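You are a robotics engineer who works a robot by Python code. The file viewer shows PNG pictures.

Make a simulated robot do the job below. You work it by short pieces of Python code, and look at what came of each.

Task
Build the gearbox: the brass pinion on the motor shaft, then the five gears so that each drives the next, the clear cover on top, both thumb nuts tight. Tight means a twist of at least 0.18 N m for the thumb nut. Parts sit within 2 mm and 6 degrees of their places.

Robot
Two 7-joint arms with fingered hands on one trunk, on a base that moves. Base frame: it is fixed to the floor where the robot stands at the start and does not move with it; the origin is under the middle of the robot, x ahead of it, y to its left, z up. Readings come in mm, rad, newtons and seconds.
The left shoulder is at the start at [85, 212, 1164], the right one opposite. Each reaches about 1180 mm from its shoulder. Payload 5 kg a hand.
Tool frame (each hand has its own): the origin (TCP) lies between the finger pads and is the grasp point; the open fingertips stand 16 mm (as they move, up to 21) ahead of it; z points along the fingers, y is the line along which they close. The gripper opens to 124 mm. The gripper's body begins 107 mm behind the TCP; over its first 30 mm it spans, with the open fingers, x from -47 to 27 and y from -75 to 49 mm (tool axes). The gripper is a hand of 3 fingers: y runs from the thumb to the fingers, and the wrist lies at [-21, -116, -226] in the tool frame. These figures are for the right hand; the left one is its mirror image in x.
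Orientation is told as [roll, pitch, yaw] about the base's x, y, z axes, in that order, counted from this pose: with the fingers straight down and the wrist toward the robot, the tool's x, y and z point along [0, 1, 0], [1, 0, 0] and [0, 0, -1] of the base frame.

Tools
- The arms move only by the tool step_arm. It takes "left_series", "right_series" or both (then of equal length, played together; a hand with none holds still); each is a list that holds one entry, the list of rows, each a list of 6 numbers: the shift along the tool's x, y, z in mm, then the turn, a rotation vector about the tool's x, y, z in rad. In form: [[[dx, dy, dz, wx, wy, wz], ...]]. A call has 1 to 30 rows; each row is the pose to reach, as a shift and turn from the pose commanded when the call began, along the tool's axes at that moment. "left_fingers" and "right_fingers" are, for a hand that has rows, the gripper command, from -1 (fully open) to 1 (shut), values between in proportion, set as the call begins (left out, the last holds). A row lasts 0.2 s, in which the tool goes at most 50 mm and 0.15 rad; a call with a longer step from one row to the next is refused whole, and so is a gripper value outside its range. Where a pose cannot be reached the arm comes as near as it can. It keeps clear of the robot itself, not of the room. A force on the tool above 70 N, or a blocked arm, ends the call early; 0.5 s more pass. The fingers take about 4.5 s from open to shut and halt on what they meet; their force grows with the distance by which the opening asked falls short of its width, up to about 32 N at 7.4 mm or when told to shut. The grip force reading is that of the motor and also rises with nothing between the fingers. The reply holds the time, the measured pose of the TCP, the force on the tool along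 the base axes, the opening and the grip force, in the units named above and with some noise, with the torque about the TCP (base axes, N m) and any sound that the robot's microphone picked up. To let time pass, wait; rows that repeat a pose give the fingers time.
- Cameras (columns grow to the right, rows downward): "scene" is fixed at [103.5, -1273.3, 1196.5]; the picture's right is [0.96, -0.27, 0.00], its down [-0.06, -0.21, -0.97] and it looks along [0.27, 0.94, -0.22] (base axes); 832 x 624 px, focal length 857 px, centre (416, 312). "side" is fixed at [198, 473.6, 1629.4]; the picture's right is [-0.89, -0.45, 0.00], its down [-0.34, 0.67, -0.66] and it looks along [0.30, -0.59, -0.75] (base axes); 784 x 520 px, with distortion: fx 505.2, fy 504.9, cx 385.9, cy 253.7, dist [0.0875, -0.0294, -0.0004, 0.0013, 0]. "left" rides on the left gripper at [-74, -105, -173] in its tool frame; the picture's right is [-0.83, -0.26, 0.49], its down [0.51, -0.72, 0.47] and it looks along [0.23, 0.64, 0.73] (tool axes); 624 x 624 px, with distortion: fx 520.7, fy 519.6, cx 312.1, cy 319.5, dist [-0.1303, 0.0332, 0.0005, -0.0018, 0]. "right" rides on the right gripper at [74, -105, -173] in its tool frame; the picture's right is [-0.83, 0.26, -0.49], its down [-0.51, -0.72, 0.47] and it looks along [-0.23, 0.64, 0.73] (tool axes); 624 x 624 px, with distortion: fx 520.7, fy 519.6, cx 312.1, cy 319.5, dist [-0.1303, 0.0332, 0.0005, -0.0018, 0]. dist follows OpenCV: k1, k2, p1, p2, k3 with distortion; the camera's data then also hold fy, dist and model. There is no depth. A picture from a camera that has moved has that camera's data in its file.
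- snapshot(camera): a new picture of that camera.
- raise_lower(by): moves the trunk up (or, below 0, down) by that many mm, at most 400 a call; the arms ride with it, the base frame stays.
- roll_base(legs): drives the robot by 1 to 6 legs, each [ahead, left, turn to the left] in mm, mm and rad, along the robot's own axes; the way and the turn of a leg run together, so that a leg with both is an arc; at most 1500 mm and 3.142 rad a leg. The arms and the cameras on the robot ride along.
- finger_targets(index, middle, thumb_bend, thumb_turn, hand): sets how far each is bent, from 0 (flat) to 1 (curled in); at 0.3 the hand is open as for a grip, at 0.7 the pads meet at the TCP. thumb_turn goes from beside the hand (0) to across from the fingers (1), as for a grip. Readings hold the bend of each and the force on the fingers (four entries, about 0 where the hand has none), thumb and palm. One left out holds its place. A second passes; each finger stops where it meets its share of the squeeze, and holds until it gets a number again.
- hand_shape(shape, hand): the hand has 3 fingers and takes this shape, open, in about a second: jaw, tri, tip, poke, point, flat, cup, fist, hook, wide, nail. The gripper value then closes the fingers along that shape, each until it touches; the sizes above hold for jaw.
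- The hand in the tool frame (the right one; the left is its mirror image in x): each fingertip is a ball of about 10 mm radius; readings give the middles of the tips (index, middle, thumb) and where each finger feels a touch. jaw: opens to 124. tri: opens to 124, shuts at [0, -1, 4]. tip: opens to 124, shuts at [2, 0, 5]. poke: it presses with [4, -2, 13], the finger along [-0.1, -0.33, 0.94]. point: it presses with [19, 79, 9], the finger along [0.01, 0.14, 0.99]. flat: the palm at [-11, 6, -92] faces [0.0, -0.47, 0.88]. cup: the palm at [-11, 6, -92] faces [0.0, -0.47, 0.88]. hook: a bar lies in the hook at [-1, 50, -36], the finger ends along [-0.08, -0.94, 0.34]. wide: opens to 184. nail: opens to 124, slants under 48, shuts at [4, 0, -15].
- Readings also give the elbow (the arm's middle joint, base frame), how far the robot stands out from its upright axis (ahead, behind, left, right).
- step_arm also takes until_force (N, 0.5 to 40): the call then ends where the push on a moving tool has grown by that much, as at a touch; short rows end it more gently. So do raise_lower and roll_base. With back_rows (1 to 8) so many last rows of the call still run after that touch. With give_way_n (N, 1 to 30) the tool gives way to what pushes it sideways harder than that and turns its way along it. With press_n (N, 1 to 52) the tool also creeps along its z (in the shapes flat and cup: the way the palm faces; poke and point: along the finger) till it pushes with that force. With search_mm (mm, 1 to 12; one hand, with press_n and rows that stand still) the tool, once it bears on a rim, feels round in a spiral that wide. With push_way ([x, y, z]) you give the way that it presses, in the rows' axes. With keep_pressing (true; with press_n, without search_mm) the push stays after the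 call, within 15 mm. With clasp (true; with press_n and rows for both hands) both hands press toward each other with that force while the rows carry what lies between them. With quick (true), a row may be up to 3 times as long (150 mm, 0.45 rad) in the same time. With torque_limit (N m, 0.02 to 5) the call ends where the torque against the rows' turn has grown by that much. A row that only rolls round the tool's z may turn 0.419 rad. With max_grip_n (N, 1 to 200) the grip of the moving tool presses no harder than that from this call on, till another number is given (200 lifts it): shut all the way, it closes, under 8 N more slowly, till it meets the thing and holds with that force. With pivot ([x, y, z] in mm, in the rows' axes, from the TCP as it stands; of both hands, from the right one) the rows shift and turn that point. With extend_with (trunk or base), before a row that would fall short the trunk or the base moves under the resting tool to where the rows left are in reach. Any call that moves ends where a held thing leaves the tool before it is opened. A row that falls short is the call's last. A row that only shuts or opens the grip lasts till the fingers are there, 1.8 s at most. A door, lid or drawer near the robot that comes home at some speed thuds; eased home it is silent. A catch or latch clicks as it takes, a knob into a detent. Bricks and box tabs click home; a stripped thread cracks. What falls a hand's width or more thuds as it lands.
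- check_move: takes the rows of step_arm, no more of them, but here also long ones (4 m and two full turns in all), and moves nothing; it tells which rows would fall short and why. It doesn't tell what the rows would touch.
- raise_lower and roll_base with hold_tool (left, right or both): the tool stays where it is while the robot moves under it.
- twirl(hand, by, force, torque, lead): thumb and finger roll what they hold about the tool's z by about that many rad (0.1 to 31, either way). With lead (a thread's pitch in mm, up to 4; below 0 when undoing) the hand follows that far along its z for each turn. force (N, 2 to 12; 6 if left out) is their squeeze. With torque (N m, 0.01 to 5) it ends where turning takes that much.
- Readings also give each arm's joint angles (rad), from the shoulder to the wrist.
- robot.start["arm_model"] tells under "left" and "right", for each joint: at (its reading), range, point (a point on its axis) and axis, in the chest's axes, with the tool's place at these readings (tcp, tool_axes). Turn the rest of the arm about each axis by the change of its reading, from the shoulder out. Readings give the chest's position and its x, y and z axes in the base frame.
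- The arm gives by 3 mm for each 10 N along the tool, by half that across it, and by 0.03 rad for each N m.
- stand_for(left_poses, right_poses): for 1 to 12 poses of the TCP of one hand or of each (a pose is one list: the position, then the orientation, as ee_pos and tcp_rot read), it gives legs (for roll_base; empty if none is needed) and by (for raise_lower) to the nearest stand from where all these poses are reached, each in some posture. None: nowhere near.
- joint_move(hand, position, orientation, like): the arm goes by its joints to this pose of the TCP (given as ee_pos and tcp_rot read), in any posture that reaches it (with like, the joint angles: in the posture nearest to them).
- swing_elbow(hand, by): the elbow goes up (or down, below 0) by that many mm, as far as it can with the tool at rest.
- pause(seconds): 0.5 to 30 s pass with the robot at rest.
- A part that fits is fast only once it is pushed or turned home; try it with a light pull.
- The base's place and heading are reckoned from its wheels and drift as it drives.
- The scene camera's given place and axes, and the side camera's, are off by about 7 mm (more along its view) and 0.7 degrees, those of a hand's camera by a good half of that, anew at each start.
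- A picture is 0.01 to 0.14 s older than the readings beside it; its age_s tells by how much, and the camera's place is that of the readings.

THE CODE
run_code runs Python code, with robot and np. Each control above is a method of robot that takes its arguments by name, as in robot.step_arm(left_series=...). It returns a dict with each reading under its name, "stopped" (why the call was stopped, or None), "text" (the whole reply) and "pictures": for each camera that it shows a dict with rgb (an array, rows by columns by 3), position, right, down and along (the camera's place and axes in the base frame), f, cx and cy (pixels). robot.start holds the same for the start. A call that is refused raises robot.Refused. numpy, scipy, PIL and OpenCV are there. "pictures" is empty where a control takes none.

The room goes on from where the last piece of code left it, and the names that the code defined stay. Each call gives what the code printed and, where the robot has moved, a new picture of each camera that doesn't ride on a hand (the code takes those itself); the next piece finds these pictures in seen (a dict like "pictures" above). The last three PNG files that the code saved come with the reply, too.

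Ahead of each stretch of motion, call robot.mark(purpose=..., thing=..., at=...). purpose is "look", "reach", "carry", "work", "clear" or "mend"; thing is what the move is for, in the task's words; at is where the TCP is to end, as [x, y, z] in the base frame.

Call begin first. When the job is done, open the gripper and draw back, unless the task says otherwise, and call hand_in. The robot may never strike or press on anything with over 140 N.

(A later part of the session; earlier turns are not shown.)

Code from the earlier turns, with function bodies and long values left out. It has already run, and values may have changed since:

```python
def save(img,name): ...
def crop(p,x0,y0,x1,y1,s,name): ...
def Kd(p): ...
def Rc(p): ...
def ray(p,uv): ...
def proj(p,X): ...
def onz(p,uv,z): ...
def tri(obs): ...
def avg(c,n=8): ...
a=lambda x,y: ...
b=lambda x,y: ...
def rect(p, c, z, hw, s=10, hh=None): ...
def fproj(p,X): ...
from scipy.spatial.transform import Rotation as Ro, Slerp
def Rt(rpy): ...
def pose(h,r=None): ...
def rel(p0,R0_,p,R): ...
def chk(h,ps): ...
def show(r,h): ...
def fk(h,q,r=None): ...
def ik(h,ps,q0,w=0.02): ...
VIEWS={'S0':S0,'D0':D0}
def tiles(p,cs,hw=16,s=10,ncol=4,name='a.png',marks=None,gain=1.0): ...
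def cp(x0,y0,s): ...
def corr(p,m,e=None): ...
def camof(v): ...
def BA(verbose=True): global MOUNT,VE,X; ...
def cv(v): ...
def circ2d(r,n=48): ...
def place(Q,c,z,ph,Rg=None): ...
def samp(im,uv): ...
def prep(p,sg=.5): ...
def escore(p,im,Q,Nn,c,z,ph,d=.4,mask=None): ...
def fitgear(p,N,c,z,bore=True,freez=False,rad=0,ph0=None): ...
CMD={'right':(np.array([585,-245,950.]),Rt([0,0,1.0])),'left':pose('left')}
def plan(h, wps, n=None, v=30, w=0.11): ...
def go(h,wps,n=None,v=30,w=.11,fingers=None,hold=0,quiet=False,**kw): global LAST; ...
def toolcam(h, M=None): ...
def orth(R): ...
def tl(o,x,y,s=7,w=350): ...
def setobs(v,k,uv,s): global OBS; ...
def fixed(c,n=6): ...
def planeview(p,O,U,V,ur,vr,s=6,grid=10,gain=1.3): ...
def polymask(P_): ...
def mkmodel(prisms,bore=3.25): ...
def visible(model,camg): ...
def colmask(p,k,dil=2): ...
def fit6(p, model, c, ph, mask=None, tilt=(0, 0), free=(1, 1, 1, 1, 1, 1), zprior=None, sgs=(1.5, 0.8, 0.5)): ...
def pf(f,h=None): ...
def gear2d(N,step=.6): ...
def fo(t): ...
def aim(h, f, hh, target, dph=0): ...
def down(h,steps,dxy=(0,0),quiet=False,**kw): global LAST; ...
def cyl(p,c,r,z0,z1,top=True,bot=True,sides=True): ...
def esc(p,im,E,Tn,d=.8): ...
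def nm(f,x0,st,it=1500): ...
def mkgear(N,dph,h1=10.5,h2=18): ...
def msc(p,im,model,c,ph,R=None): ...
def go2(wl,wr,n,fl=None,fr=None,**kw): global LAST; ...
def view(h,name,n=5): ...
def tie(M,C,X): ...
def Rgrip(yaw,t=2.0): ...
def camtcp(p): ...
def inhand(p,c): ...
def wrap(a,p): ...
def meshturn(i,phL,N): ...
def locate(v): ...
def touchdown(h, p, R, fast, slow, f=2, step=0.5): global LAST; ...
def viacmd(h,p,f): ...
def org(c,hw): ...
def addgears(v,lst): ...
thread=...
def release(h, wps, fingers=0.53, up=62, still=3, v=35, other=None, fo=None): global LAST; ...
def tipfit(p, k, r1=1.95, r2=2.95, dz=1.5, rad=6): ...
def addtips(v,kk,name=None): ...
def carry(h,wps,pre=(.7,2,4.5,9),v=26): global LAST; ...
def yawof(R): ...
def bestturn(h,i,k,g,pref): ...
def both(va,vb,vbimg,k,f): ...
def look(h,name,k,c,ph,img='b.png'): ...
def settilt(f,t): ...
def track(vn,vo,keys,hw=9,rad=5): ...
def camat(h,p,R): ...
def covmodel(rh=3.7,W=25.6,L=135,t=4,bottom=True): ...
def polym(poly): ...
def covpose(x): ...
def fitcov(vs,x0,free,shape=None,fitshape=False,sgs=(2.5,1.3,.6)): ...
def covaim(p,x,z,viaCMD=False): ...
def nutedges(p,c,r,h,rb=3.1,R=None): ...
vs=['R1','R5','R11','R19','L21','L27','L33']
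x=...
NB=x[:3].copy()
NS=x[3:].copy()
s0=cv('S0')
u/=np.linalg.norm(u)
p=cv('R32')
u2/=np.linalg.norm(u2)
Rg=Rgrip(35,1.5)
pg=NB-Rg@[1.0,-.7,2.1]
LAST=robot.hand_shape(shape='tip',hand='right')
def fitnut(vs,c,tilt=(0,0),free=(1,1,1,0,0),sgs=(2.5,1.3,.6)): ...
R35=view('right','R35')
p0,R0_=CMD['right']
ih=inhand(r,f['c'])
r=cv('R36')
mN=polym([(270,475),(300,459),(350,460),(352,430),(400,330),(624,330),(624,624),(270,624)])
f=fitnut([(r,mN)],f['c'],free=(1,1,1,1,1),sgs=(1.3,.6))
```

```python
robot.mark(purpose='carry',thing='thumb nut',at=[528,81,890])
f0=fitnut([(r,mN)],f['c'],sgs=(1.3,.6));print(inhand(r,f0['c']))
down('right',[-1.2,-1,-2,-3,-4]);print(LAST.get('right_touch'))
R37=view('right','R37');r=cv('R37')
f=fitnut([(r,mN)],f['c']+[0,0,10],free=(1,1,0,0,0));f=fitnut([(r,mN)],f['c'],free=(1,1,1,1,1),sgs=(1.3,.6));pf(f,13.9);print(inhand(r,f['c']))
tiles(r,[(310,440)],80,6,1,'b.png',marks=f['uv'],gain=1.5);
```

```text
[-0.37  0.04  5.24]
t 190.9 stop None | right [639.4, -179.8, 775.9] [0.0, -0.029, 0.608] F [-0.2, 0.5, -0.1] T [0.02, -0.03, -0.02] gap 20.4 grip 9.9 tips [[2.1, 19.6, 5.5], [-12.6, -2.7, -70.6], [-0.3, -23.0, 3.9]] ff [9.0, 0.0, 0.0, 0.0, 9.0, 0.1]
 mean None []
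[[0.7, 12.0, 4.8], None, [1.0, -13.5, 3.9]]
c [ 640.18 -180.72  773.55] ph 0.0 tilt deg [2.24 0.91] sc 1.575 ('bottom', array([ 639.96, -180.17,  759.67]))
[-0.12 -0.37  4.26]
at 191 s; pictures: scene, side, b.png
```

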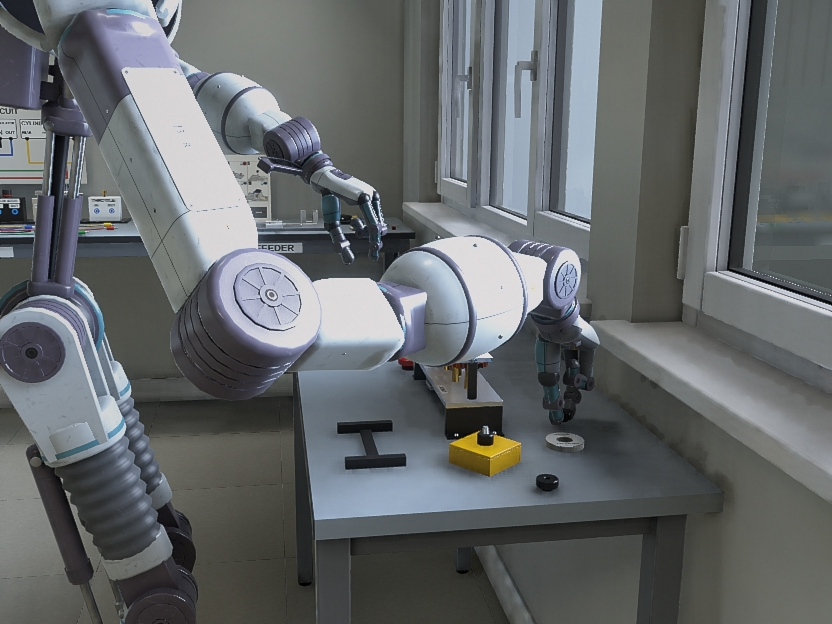

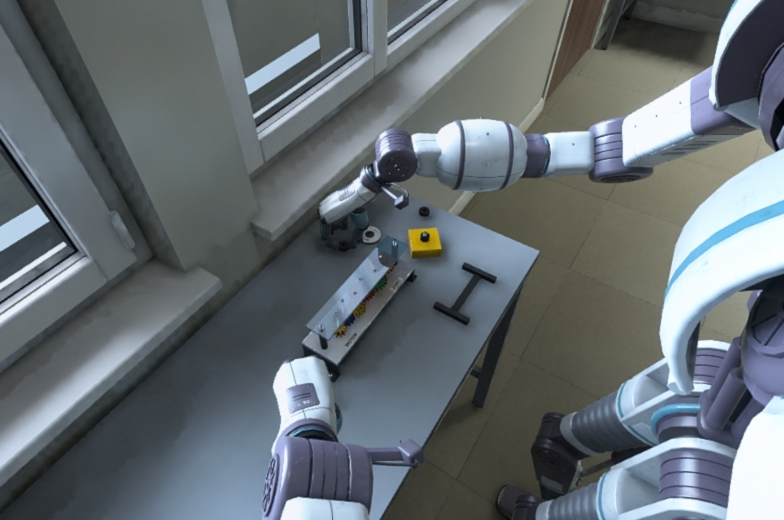

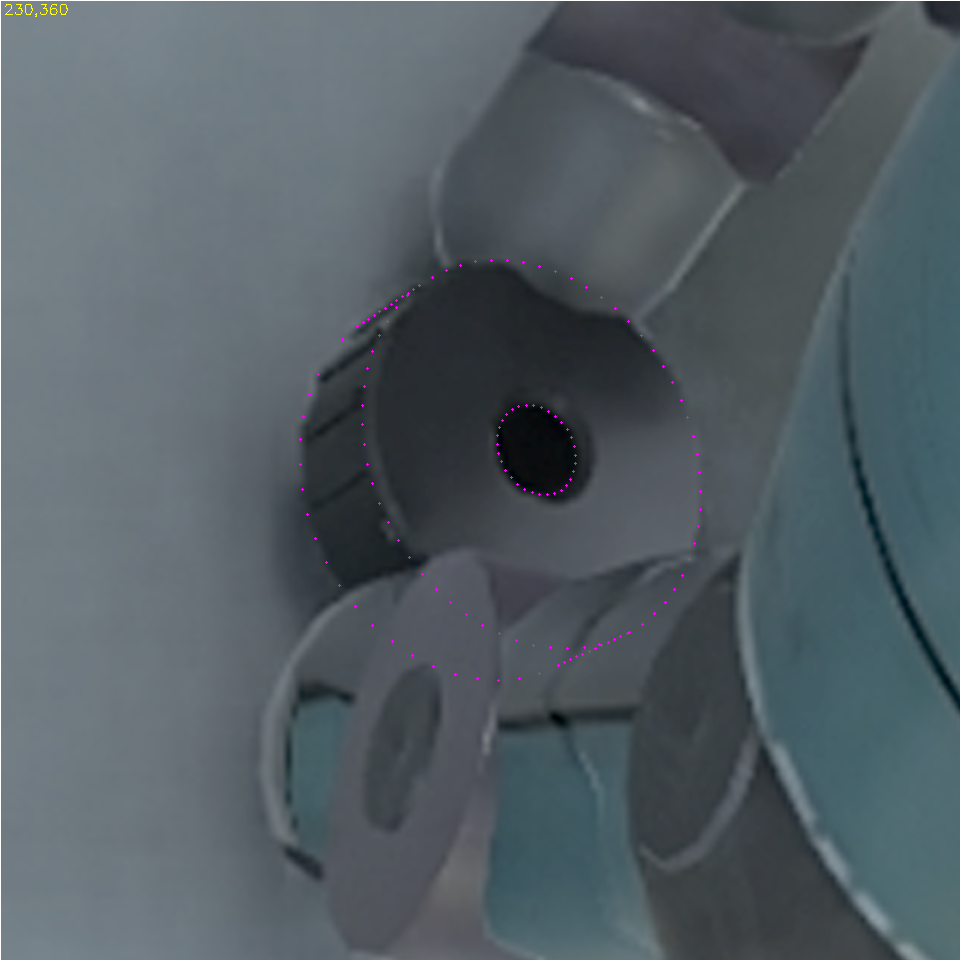

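```python
Rg=Rgrip(35,1.5);p=X['postM']+[0,0,8+13.9]-Rg@[0,-.7,3.9]
go('right',[((625,-140,872),None),((575,15,906),None),(p,Rg)],v=26)
R38=view('right','R38');r=cv('R38');L36=view('left','L36');crop(R38,100,300,560,624,3,'a.png');crop(L36,330,150,480,330,6,'c.png');print(LAST['text'].split('right joints allow')[1][:60])
```

```text
rows 22  t 195.6 stop None | right [527.4, 80.3, 898.9] [0.0, -0.029, 0.608] F [0.0, -0.3, -0.8] T [-0.02, 0.0, 0.0] gap 20.6 grip 9.8 tips [[2.1, 19.6, 5.5], [-12.6, -2.7, -70.6], [-0.3, -23.0, 3.9]] ff [9.0, 0.0, 0.1, 0.0, 9.0, 0.0]
 a turn about the tool's z of: [1.745, -3.84]
trunk travel l
at 196 s; pictures: scene, side, a.png, c.png
```

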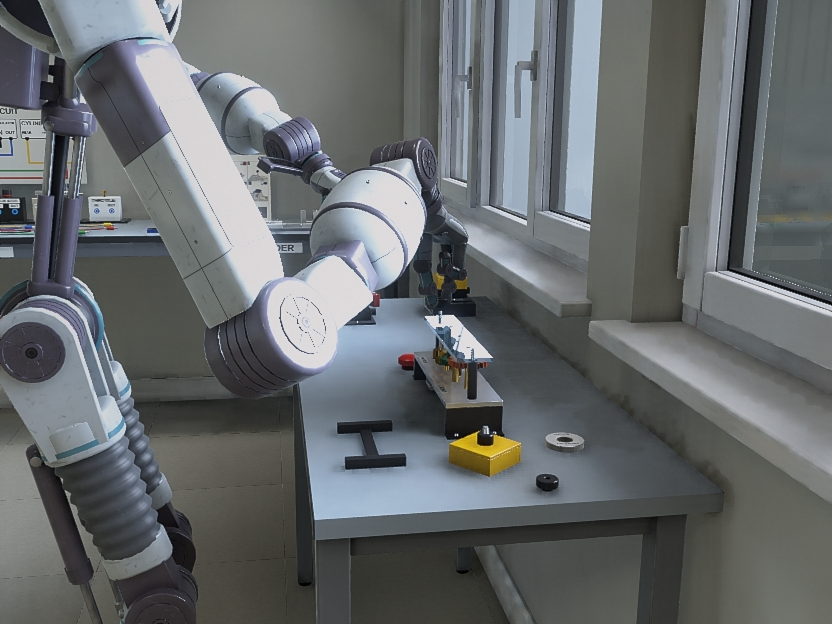

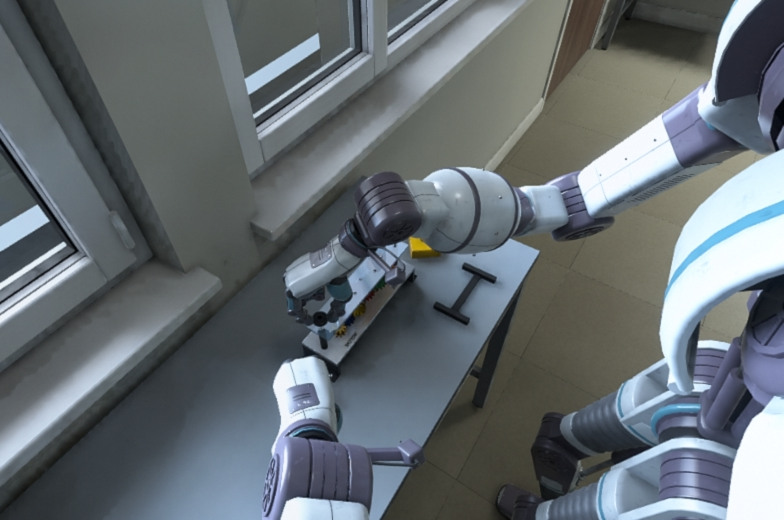

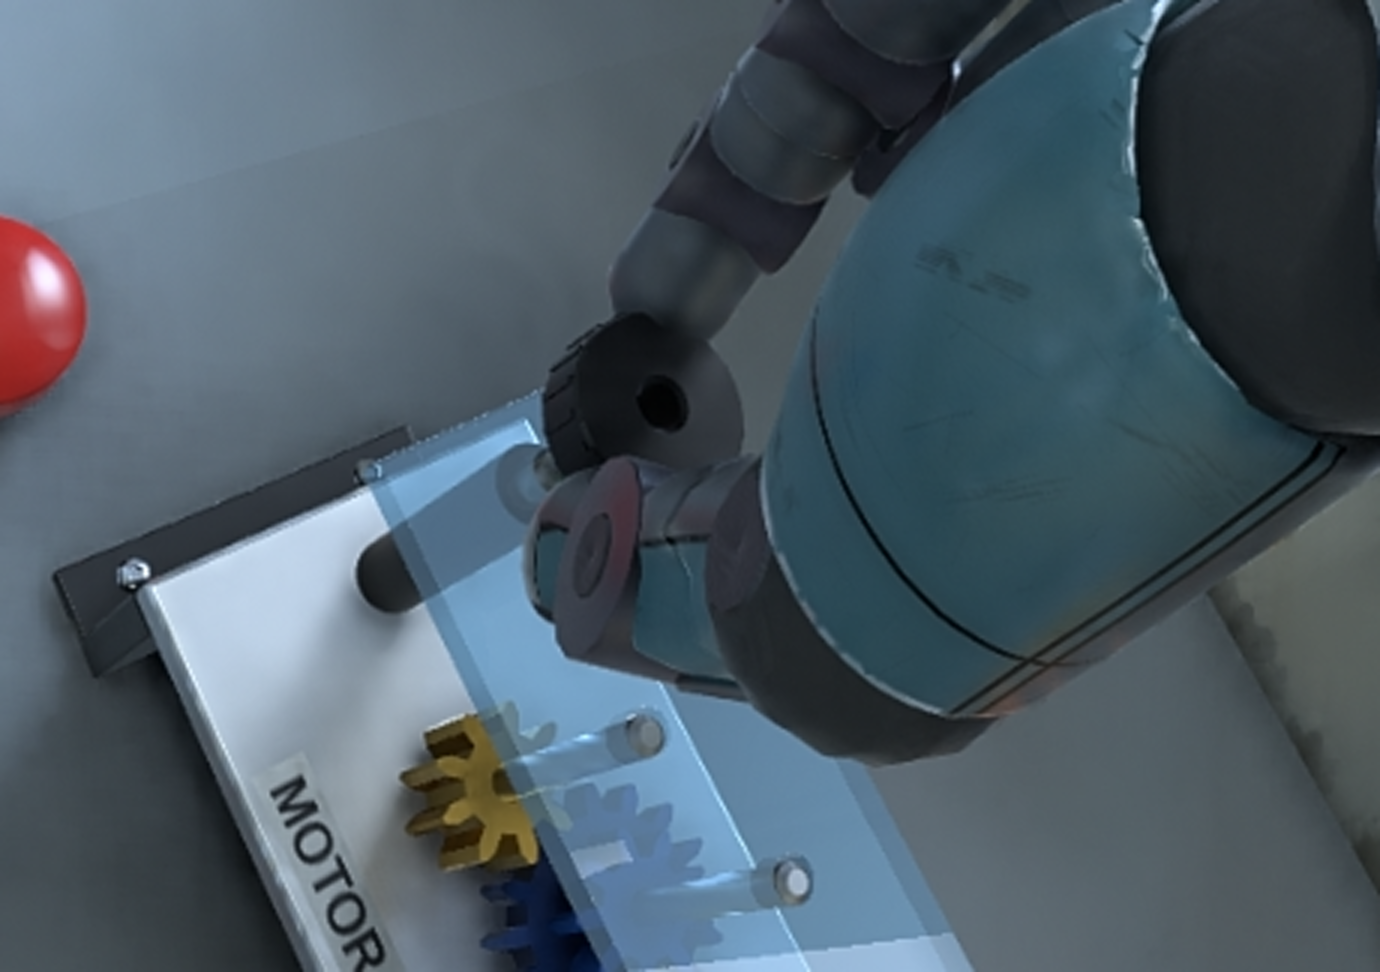

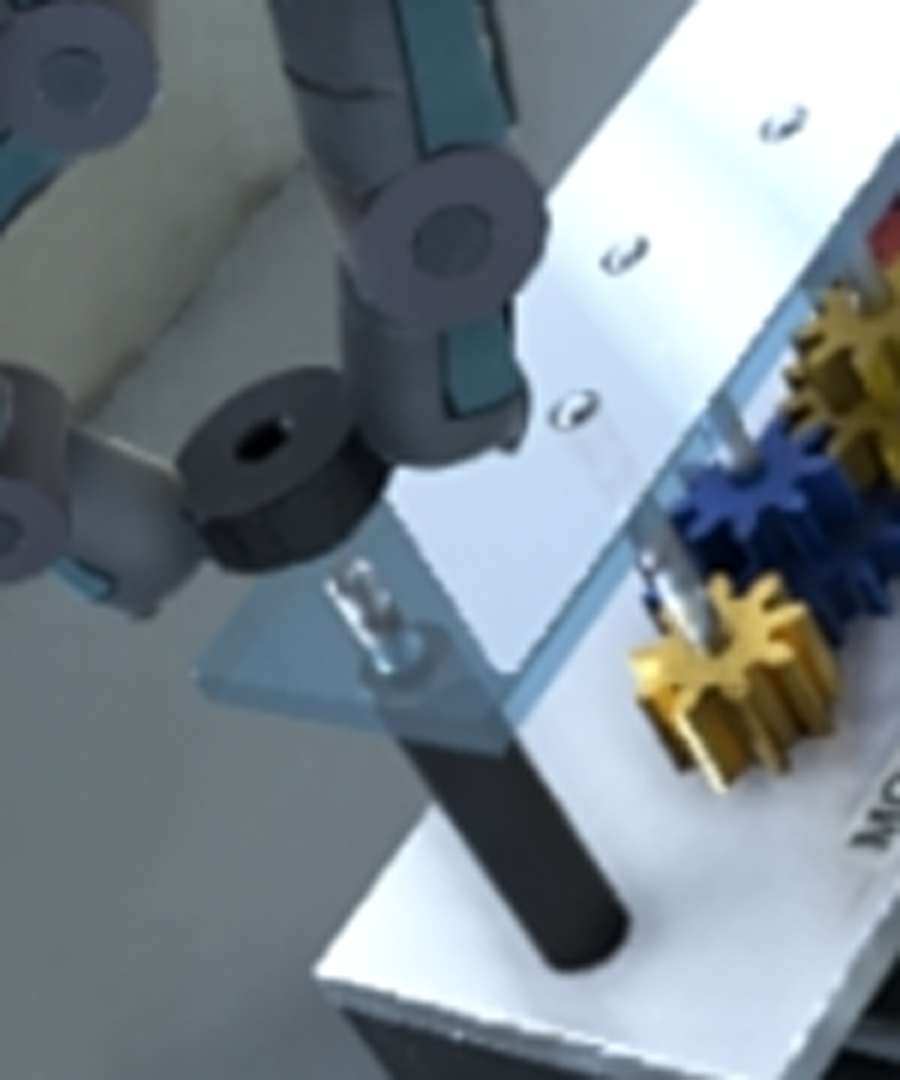

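```python
track('L36','L33',['cNL','cNR','nutA','g0']);l=locate('L36')
r=cv('R38')
for k in ['s0','s1','cNL','postM']: print(k,fproj(r,X[k]))
E_=cp(100,300,3);print(E_(648,736),E_(796,882),E_(148,590))
tiles(r,[fproj(r,X[k])[0] for k in ['s0','s1','cNL','postM']],24,8,2,'a.png',marks=np.array([fproj(r,X[k])[0] for k in ['s0','s1','cNL','postM']]))
crop(r,100,300,400,624,3,'b.png')
crop(l,330,150,480,300,6,'c.png')
```

```text
cNL [0.2  0.09] -0.998
cNR [0.16 0.02] -0.993
nutA [ 0.01 -0.08] -0.999
g0 [ 0.18 -0.14] -0.934
locate L36 [ 0.4  -0.46  0.63 -0.05 -0.06 -0.06] res [-0.2  -0.46  0.09 -0.19  0.19  0.25 -0.18  0.08]
s0 [[318.02 543.  ]]
s1 [[366.61 592.22]]
cNL [[150.3  493.68]]
postM [[296.85 448.72]]
(315.66666666666663, 545.0) (365.0, 593.6666666666667) (149.0, 496.33333333333337)
at 196 s; pictures: a.png, b.png, c.png
```

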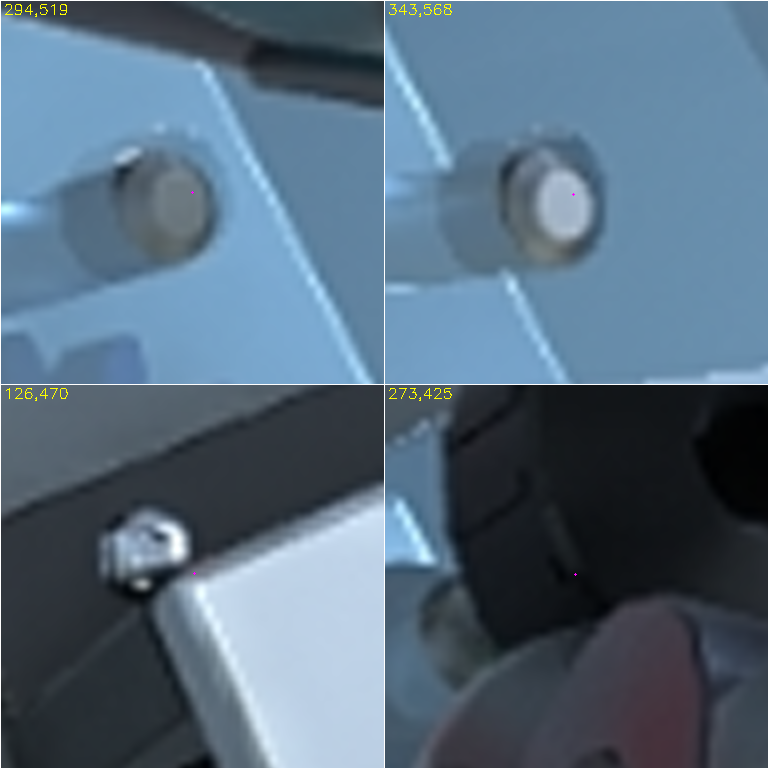

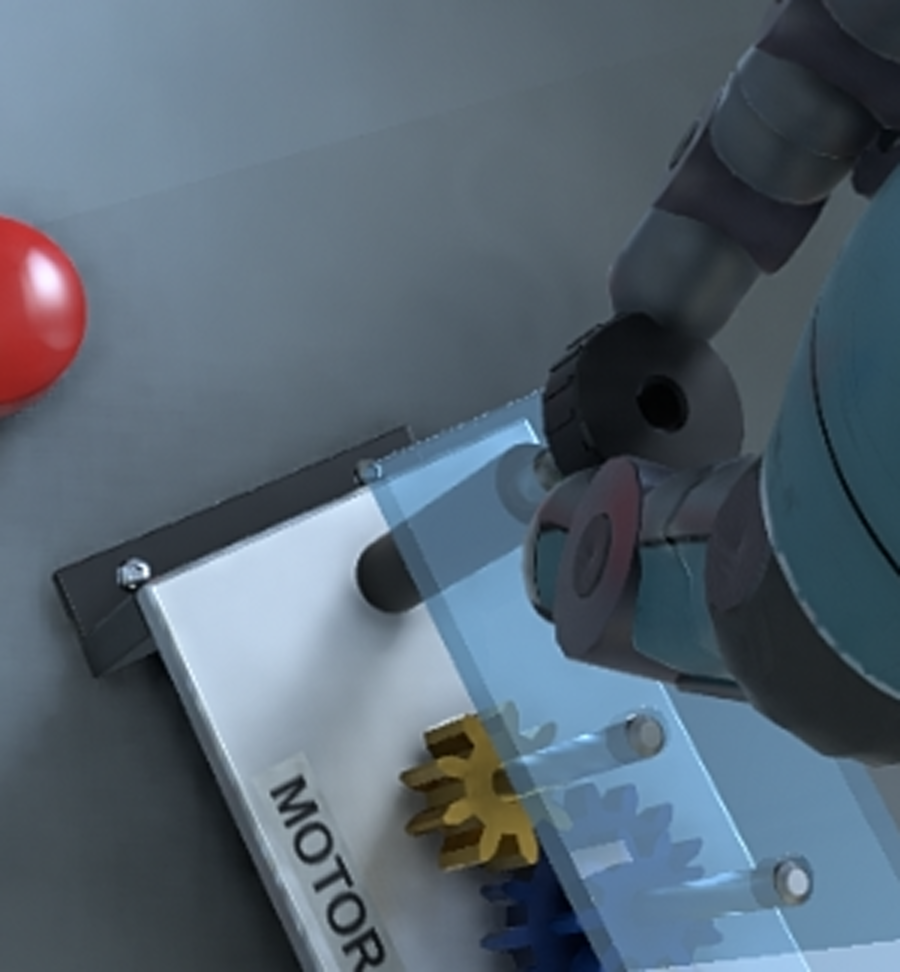

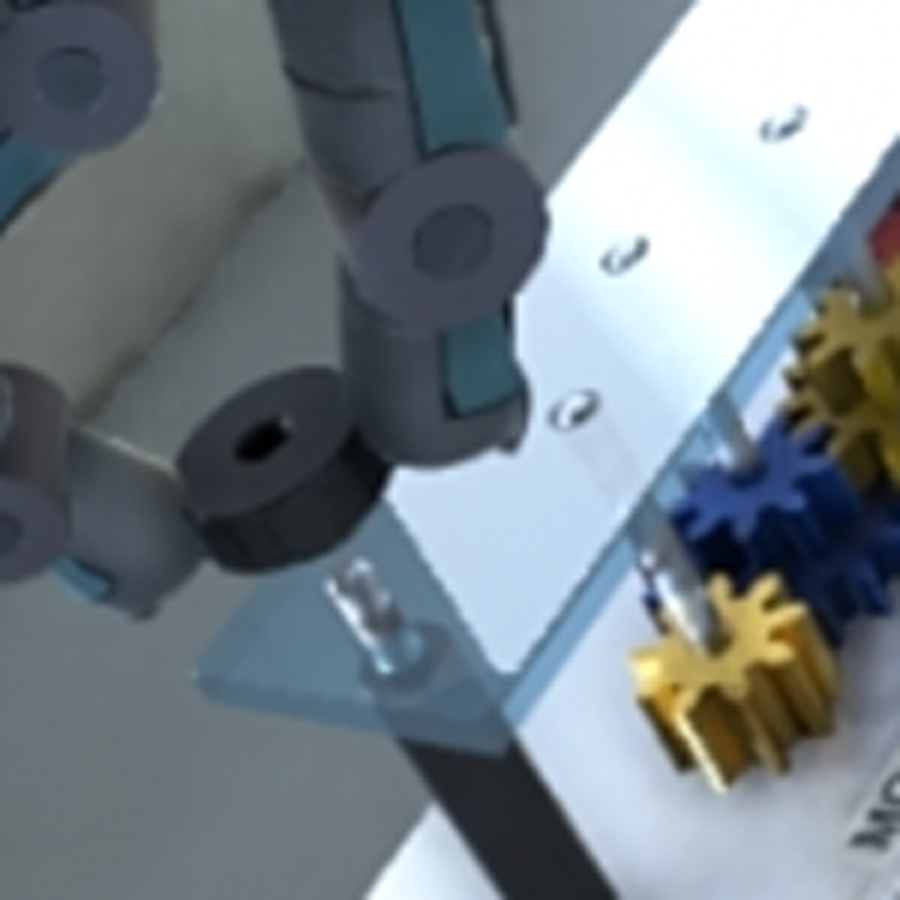

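```python
setobs('R38','s0',(315.7,543.4),.4);setobs('R38','s1',(364.9,592.9),.4);setobs('R38','cNL',(147.6,495.0),1.2)
r=locate('R38')
t,Rr=camtcp(r);c=t+Rr@[-.1,-.4,4.1];print(t,c)
f=fitnut([(r,mN),(l,None)],c);pf(f,13.9);print('inhand',inhand(r,f['c']))
f2=fitnut([(r,mN),(l,None)],f['c'],free=(1,1,1,1,1));pf(f2,13.9)
print(X['postM'])
tiles(r,[fproj(r,f['c'])[0]],50,8,1,'a.png',marks=f['uv'],gain=1.8)
tiles(l,[fproj(l,f['c']-[0,0,10])[0]],40,10,1,'b.png',marks=np.vstack([fproj(l,nutedges(l,f['c'],*NS)[0]),fproj(l,X['postM'])]),gain=1.2)
```

```text
locate R38 [ 0.85 -0.36  0.26  0.03 -0.05 -0.02] res [ 0.69  0.35 -0.55 -0.18  0.61 -0.74]
[527.    80.35 899.09] [526.83  80.1  894.98]
c [526.72  80.29 895.4 ] ph 0.0 tilt deg [0. 0.] sc 3.366 ('bottom', array([526.72,  80.29, 881.5 ]))
inhand [ 0.11 -0.37  3.68]
c [526.69  80.15 895.37] ph 0.0 tilt deg [1.84 0.54] sc 3.405 ('bottom', array([526.56,  80.6 , 881.48]))
[527.25  80.67 873.87]
at 196 s; pictures: a.png, b.png
```

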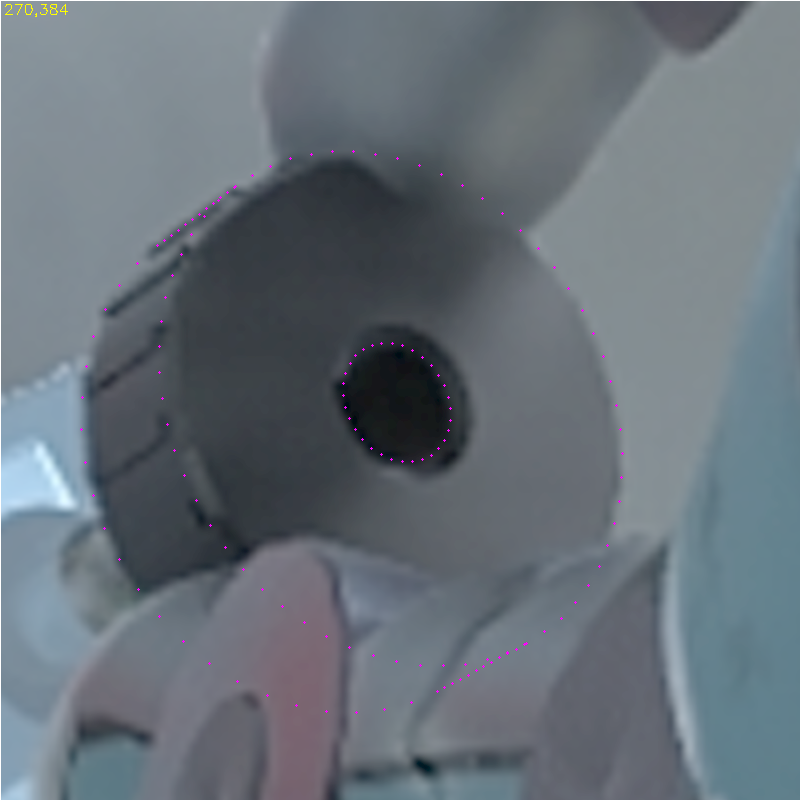

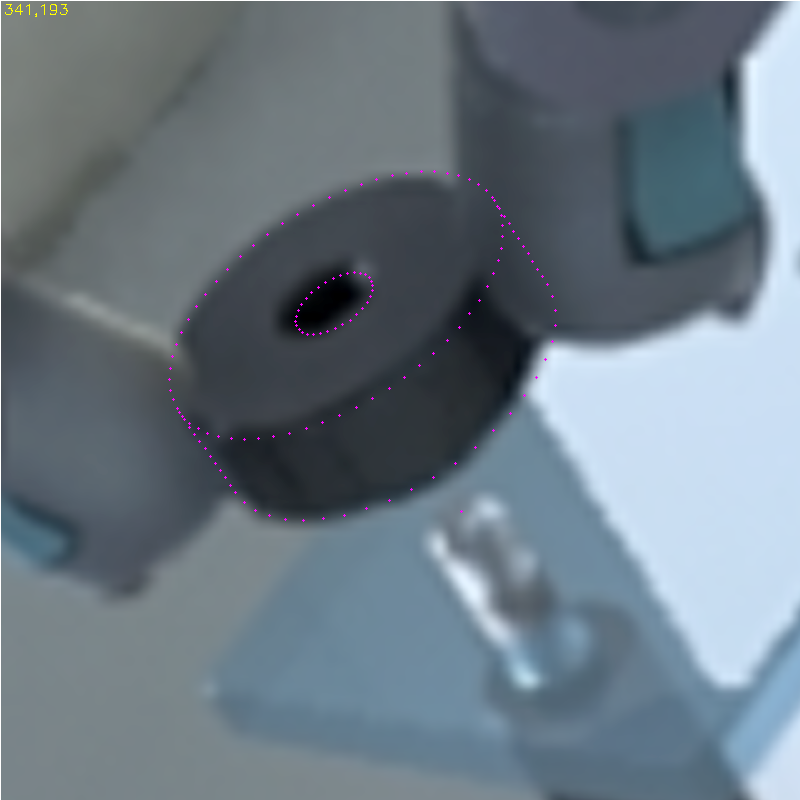

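```python
p,R=aim('right',f,13.9,X['postM']+[0,-.05,1.5]);print(p,CMD['right'][0])
robot.mark(purpose='carry',thing='thumb nut',at=[float(p[0]),float(p[1]),float(p[2]-6)])
thread('right',p,R,3,[.7]*3+[.8]*12,F=2.5)
r=view('right','R39');l=view('left','L37')
track('L37','L33',['cNL','cNR','nutA','g0']);l=locate('L37');r=cv('R39')
crop(r,100,300,400,624,3,'b.png')
crop(l,330,150,480,300,6,'c.png')
```

```text
[528.28  81.34 893.57] [527.74  81.01 899.69]
t 199.1 stop stopped in row 15 (right hand): the force on the tool changed by as much as was asked; the commanded pose now lies on the row's line, as far along as the tool got | right [527.1, 81.3, 884.2] [0.0, -0.029, 0.608] F [0.1, -0.1, -0.1] T [0.03, -0.01, 0.0] gap 20.4 grip 10.2 tips [[2.1, 19.6, 5.5], [-12.6, -2.7, -70.6], [0.5, -22.4, 4.4]] ff [9.1, 0.0, 0.0, 0.0, 9.4, 0.1]
[[0.6, 12.4, 5.5], None, [2.1, -13.8, 3.7]] [528.28  81.34 884.2 ]
cNL [-0.01  0.1 ] -0.998
cNR [0.2  0.11] -0.985
nutA [ 0.06 -0.05] -0.999
g0 [ 0.21 -0.05] -0.93
locate L37 [ 0.25 -0.46  0.59 -0.07 -0.03 -0.03] res [ 0.17 -0.28  0.02 -0.26  0.21  0.3  -0.46 -0.05]
at 199 s; pictures: scene, side, b.png, c.png
```

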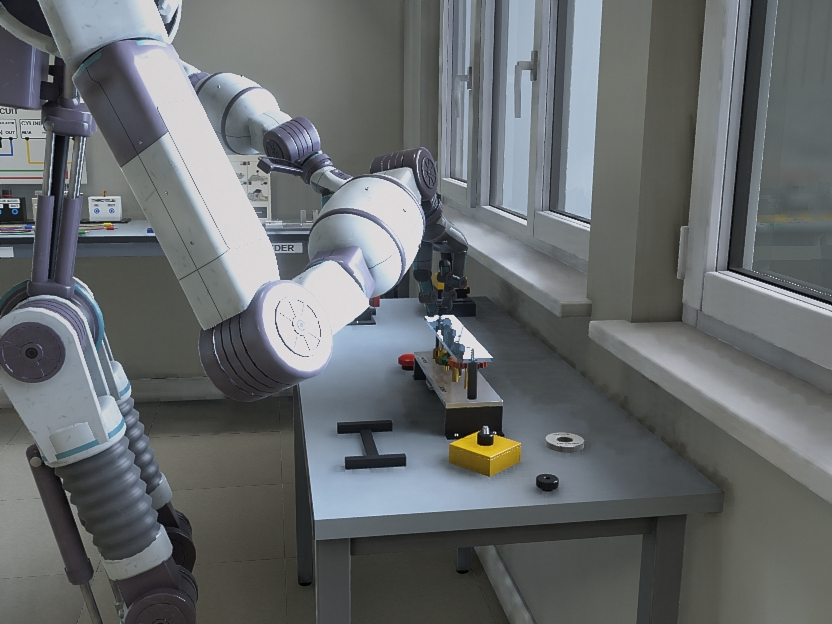

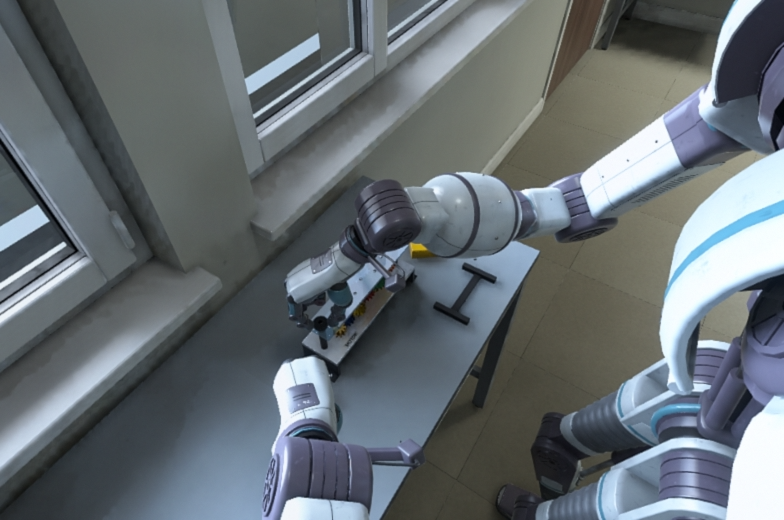

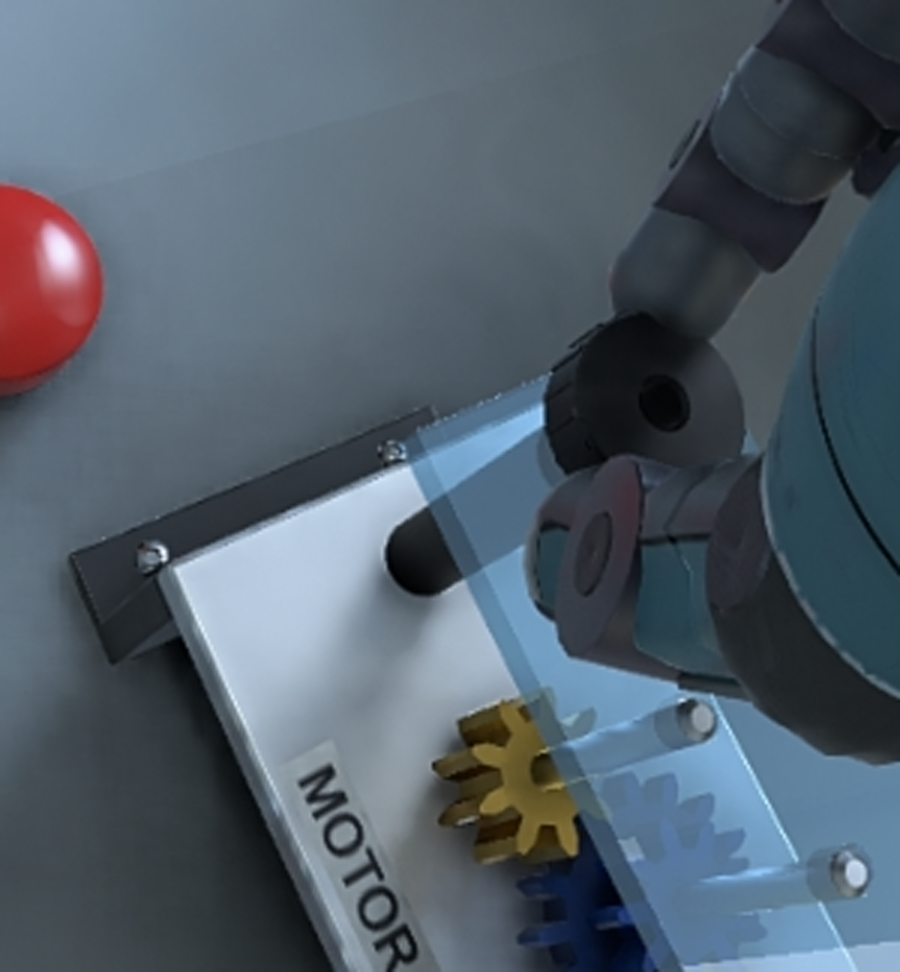

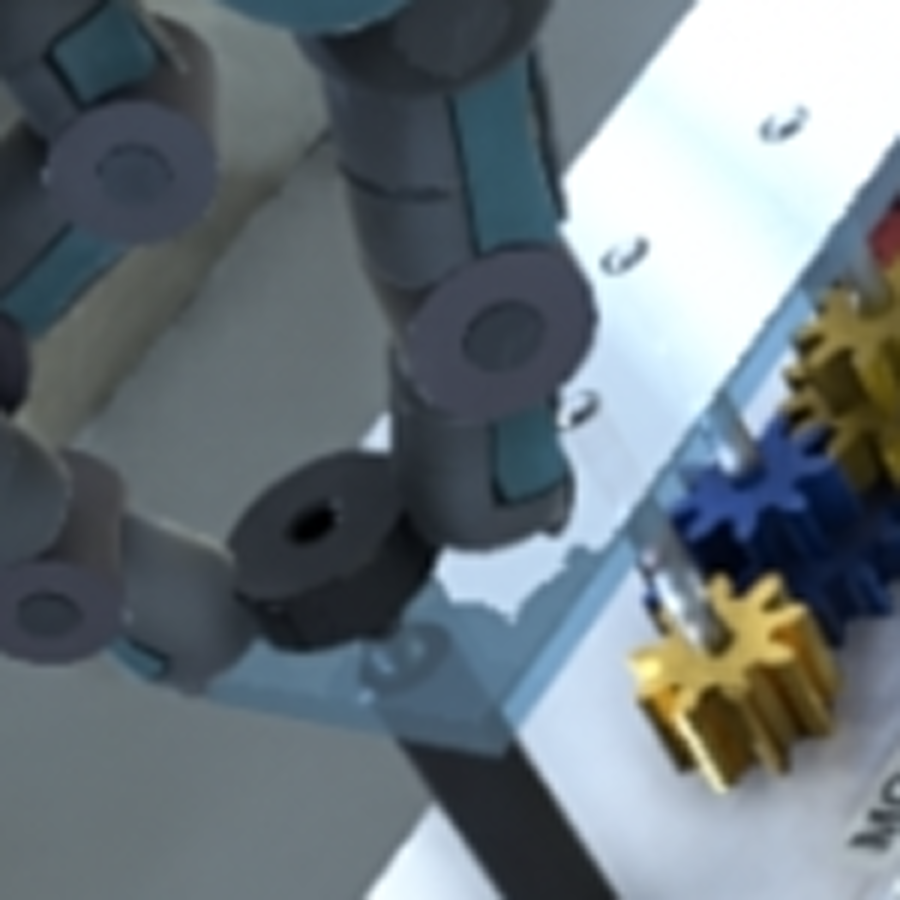

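```python
E_=cp(100,300,3)
setobs('R39','s0',E_(699,719),.5);setobs('R39','s1',E_(854,873),.5);r=locate('R39')
t,Rr=camtcp(r);c=t+Rr@[.1,-.4,3.7]
f=fitnut([(r,mN),(l,None)],c);pf(f,13.9);print('inhand',inhand(r,f['c']))
f2=fitnut([(r,mN),(l,None)],f['c'],free=(1,1,1,1,1));pf(f2,13.9)
fl=fitnut([(l,None)],np.r_[X['postM'][:2],f['c'][2]],free=(0,0,1,0,0));pf(fl,13.9)
robot.mark(purpose='work',thing='thumb nut',at=[527.3,81.0,880.8])
LAST=robot.twirl(hand='right',by=6.3,lead=1.0,torque=0.25)
print(LAST['text'])
CMD['right']=pose('right')
r=view('right','R40');l=view('left','L38')
track('L38','L33',['cNL','cNR','nutA','g0']);l=locate('L38');r=cv('R40')
fl=fitnut([(l,None)],np.r_[X['postM'][:2],f['c'][2]-1],free=(0,0,1,0,0));pf(fl,13.9)
crop(r,100,300,400,624,3,'b.png')
crop(l,330,150,480,300,6,'c.png')
```

```text
locate R39 [ 0.57  0.59  0.15  0.03 -0.   -0.01] res [ 0.6  -0.53 -0.55  0.22]
c [527.47  80.48 881.23] ph 0.0 tilt deg [0. 0.] sc 3.315 ('bottom', array([527.47,  80.48, 867.33]))
inhand [ 0.19 -0.48  3.28]
c [527.61  80.09 881.09] ph 0.0 tilt deg [3.41 0.44] sc 3.4 ('bottom', array([527.5 ,  80.92, 867.22]))
c [527.25  80.67 881.61] ph 0.0 tilt deg [0. 0.] sc 1.847 ('bottom', array([527.25,  80.67, 867.71]))
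time_s: 219.6
left_ee_pos: [425.1, 247.6, 948.7]
left_tcp_rot: [0.008, -0.21, -0.732]
left_wrist_force: [-0.2, -0.9, -0.8]
left_torque: [0.03, -0.01, -0.03]
left_finger_gap: 32.9
left_gripper_force: 0.1
left_shape: tip
left_bend: [0.58, 0.93, 0.59, 1.0]
left_finger forces: [0.0, 0.0, 0.1, 0.0, 0.1, 0.1]
left_fingertips: [[-1.0, 27.6, 5.3], [11.8, -3.2, -56.7], [-0.7, -26.9, 2.3]]
left_joint angles: [0.394, 1.473, -0.852, 2.367, 0.648, -0.422, 0.504]
left_elbow: [49.4, 685.8, 1308.4]
right_ee_pos: [527.2, 81.3, 884.0]
right_tcp_rot: [0.0, -0.029, 0.608]
right_wrist_force: [0.2, -0.2, 0.0]
right_torque: [-0.01, 0.03, 0.01]
right_finger_gap: 20.1
right_gripper_force: 0.2
right_shape: tip
right_bend: [0.62, 0.96, 0.66, 1.0]
right_finger forces: [0.0, 0.0, 0.0, 0.0, 0.0, 0.0]
right_fingertips: [[11.1, 22.2, 5.2], [-12.5, -3.2, -62.4], [-9.2, -23.4, 3.8]]
right_joint angles: [0.497, 0.319, -0.799, 2.033, 0.293, -1.372, 0.337]
right_elbow: [192.2, -340.2, 949.7]
trunk travel left (down, up): [-557.0, 7.0]
robot x, y, heading: [-1.2, 2.7, -0.002]
stands out: [584.0, 260.0, 769.0, 425.0]
chest position: [-8.2, 0.4, 1376.2]
chest axes: [[0.9892, 0.0, -0.1465], [0.0, 1.0, 0.0], [0.1465, 0.0, 0.9892]]
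fingers rolled: 6.336
strokes: 10
cNL [-0.   -0.05] -0.998
cNR [0.2  0.07] -0.985
nutA [ 0.12 -0.03] -1.0
g0 [ 0.25 -0.06] -0.941
locate L38 [ 0.22 -0.33  0.53 -0.07 -0.04 -0.02] res [ 0.22 -0.09  0.05 -0.18  0.16  0.22 -0.51 -0.21]
c [527.25  80.67 880.19] ph 0.0 tilt deg [0. 0.] sc 2.391 ('bottom', array([527.25,  80.67, 866.29]))
at 220 s; pictures: scene, side, b.png, c.png
```

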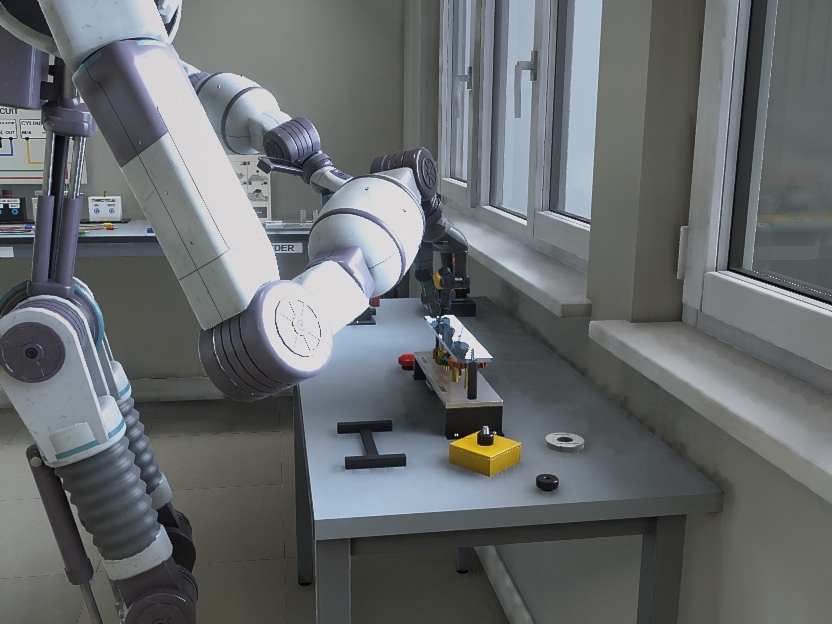

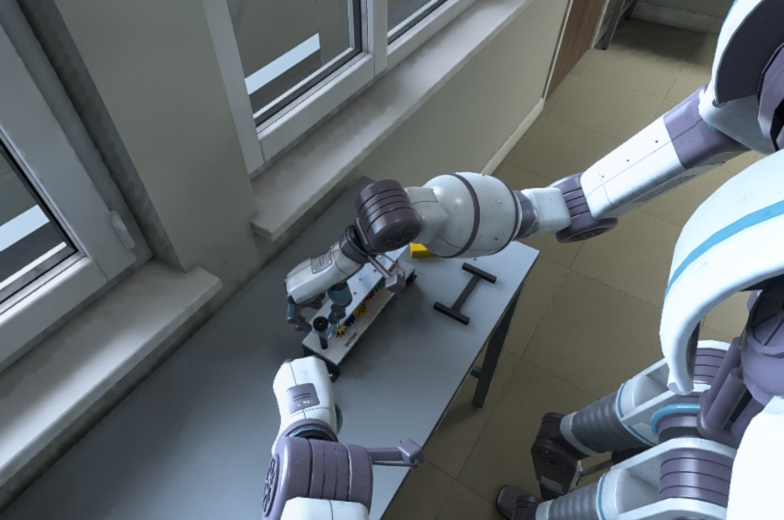

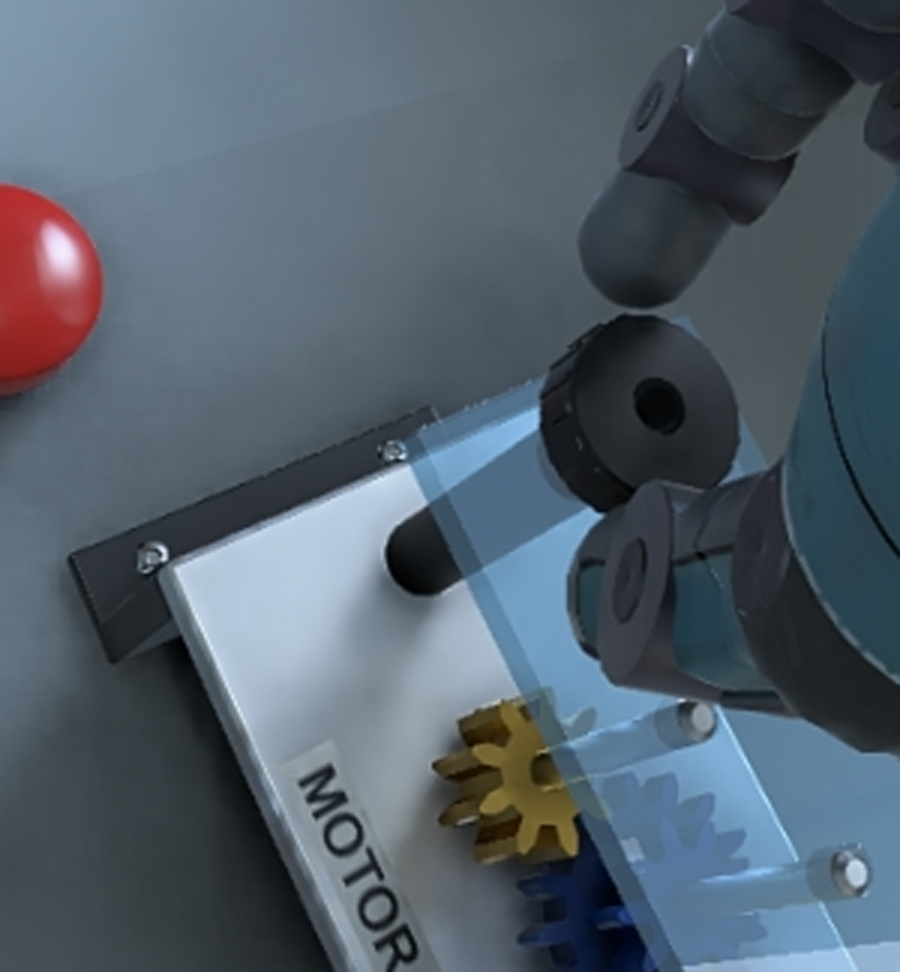

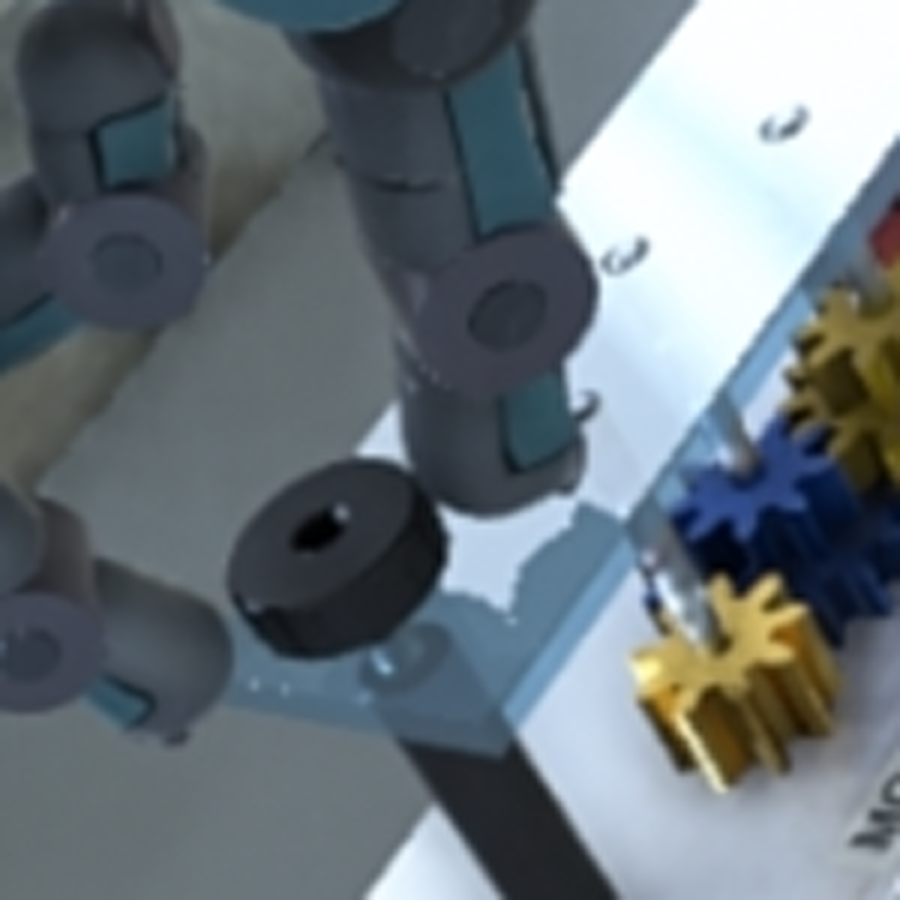

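```python
track('R40','R39',['s0','s1','cNL']);r=locate('R40')
f=fitnut([(r,mN),(l,None)],np.r_[X['postM'][:2],880.2]);pf(f,13.9);print('inhand',inhand(r,f['c']),camtcp(r)[0],camtcp(cv('R39'))[0])
f2=fitnut([(r,mN),(l,None)],f['c'],free=(1,1,1,1,1));pf(f2,13.9)
print({k:v for k,v in LAST.items() if not k.startswith(('left','right')) and k not in('text','pictures')})
```

```text
s0 [-0.02  0.3 ] -0.777
s1 [ 0.17 -0.07] -0.992
cNL [-0.01 -0.06] -0.989
locate R40 [ 0.51  0.53  0.19  0.03 -0.02 -0.01] res [ 0.   -0.05  0.05 -0.15]
c [527.91  80.47 879.34] ph 0.0 tilt deg [0. 0.] sc 4.384 ('bottom', array([527.91,  80.47, 865.44]))
inhand [-0.02 -0.18  5.  ] [527.92  80.5  884.34] [527.89  80.54 884.51]
c [527.95  80.43 879.37] ph 0.0 tilt deg [0.8  1.31] sc 4.43 ('bottom', array([527.63,  80.62, 865.48]))
{'stopped': None, 'time_s': 219.6, 'trunk travel left (down, up)': [-557.0, 7.0], 'robot x, y, heading': [-1.2, 2.7, -0.002], 'stands out': [584.0, 260.0, 769.0, 425.0], 'chest position': [-8.2, 0.4, 1376.2], 'chest axes': [[0.9892, 0.0, -0.1465], [0.0, 1.0, 0.0], [0.1465, 0.0, 0.9892]], 'fingers rolled': 6.336, 'strokes': 10}
at 220 s; pictures: none, as the robot has not moved
```

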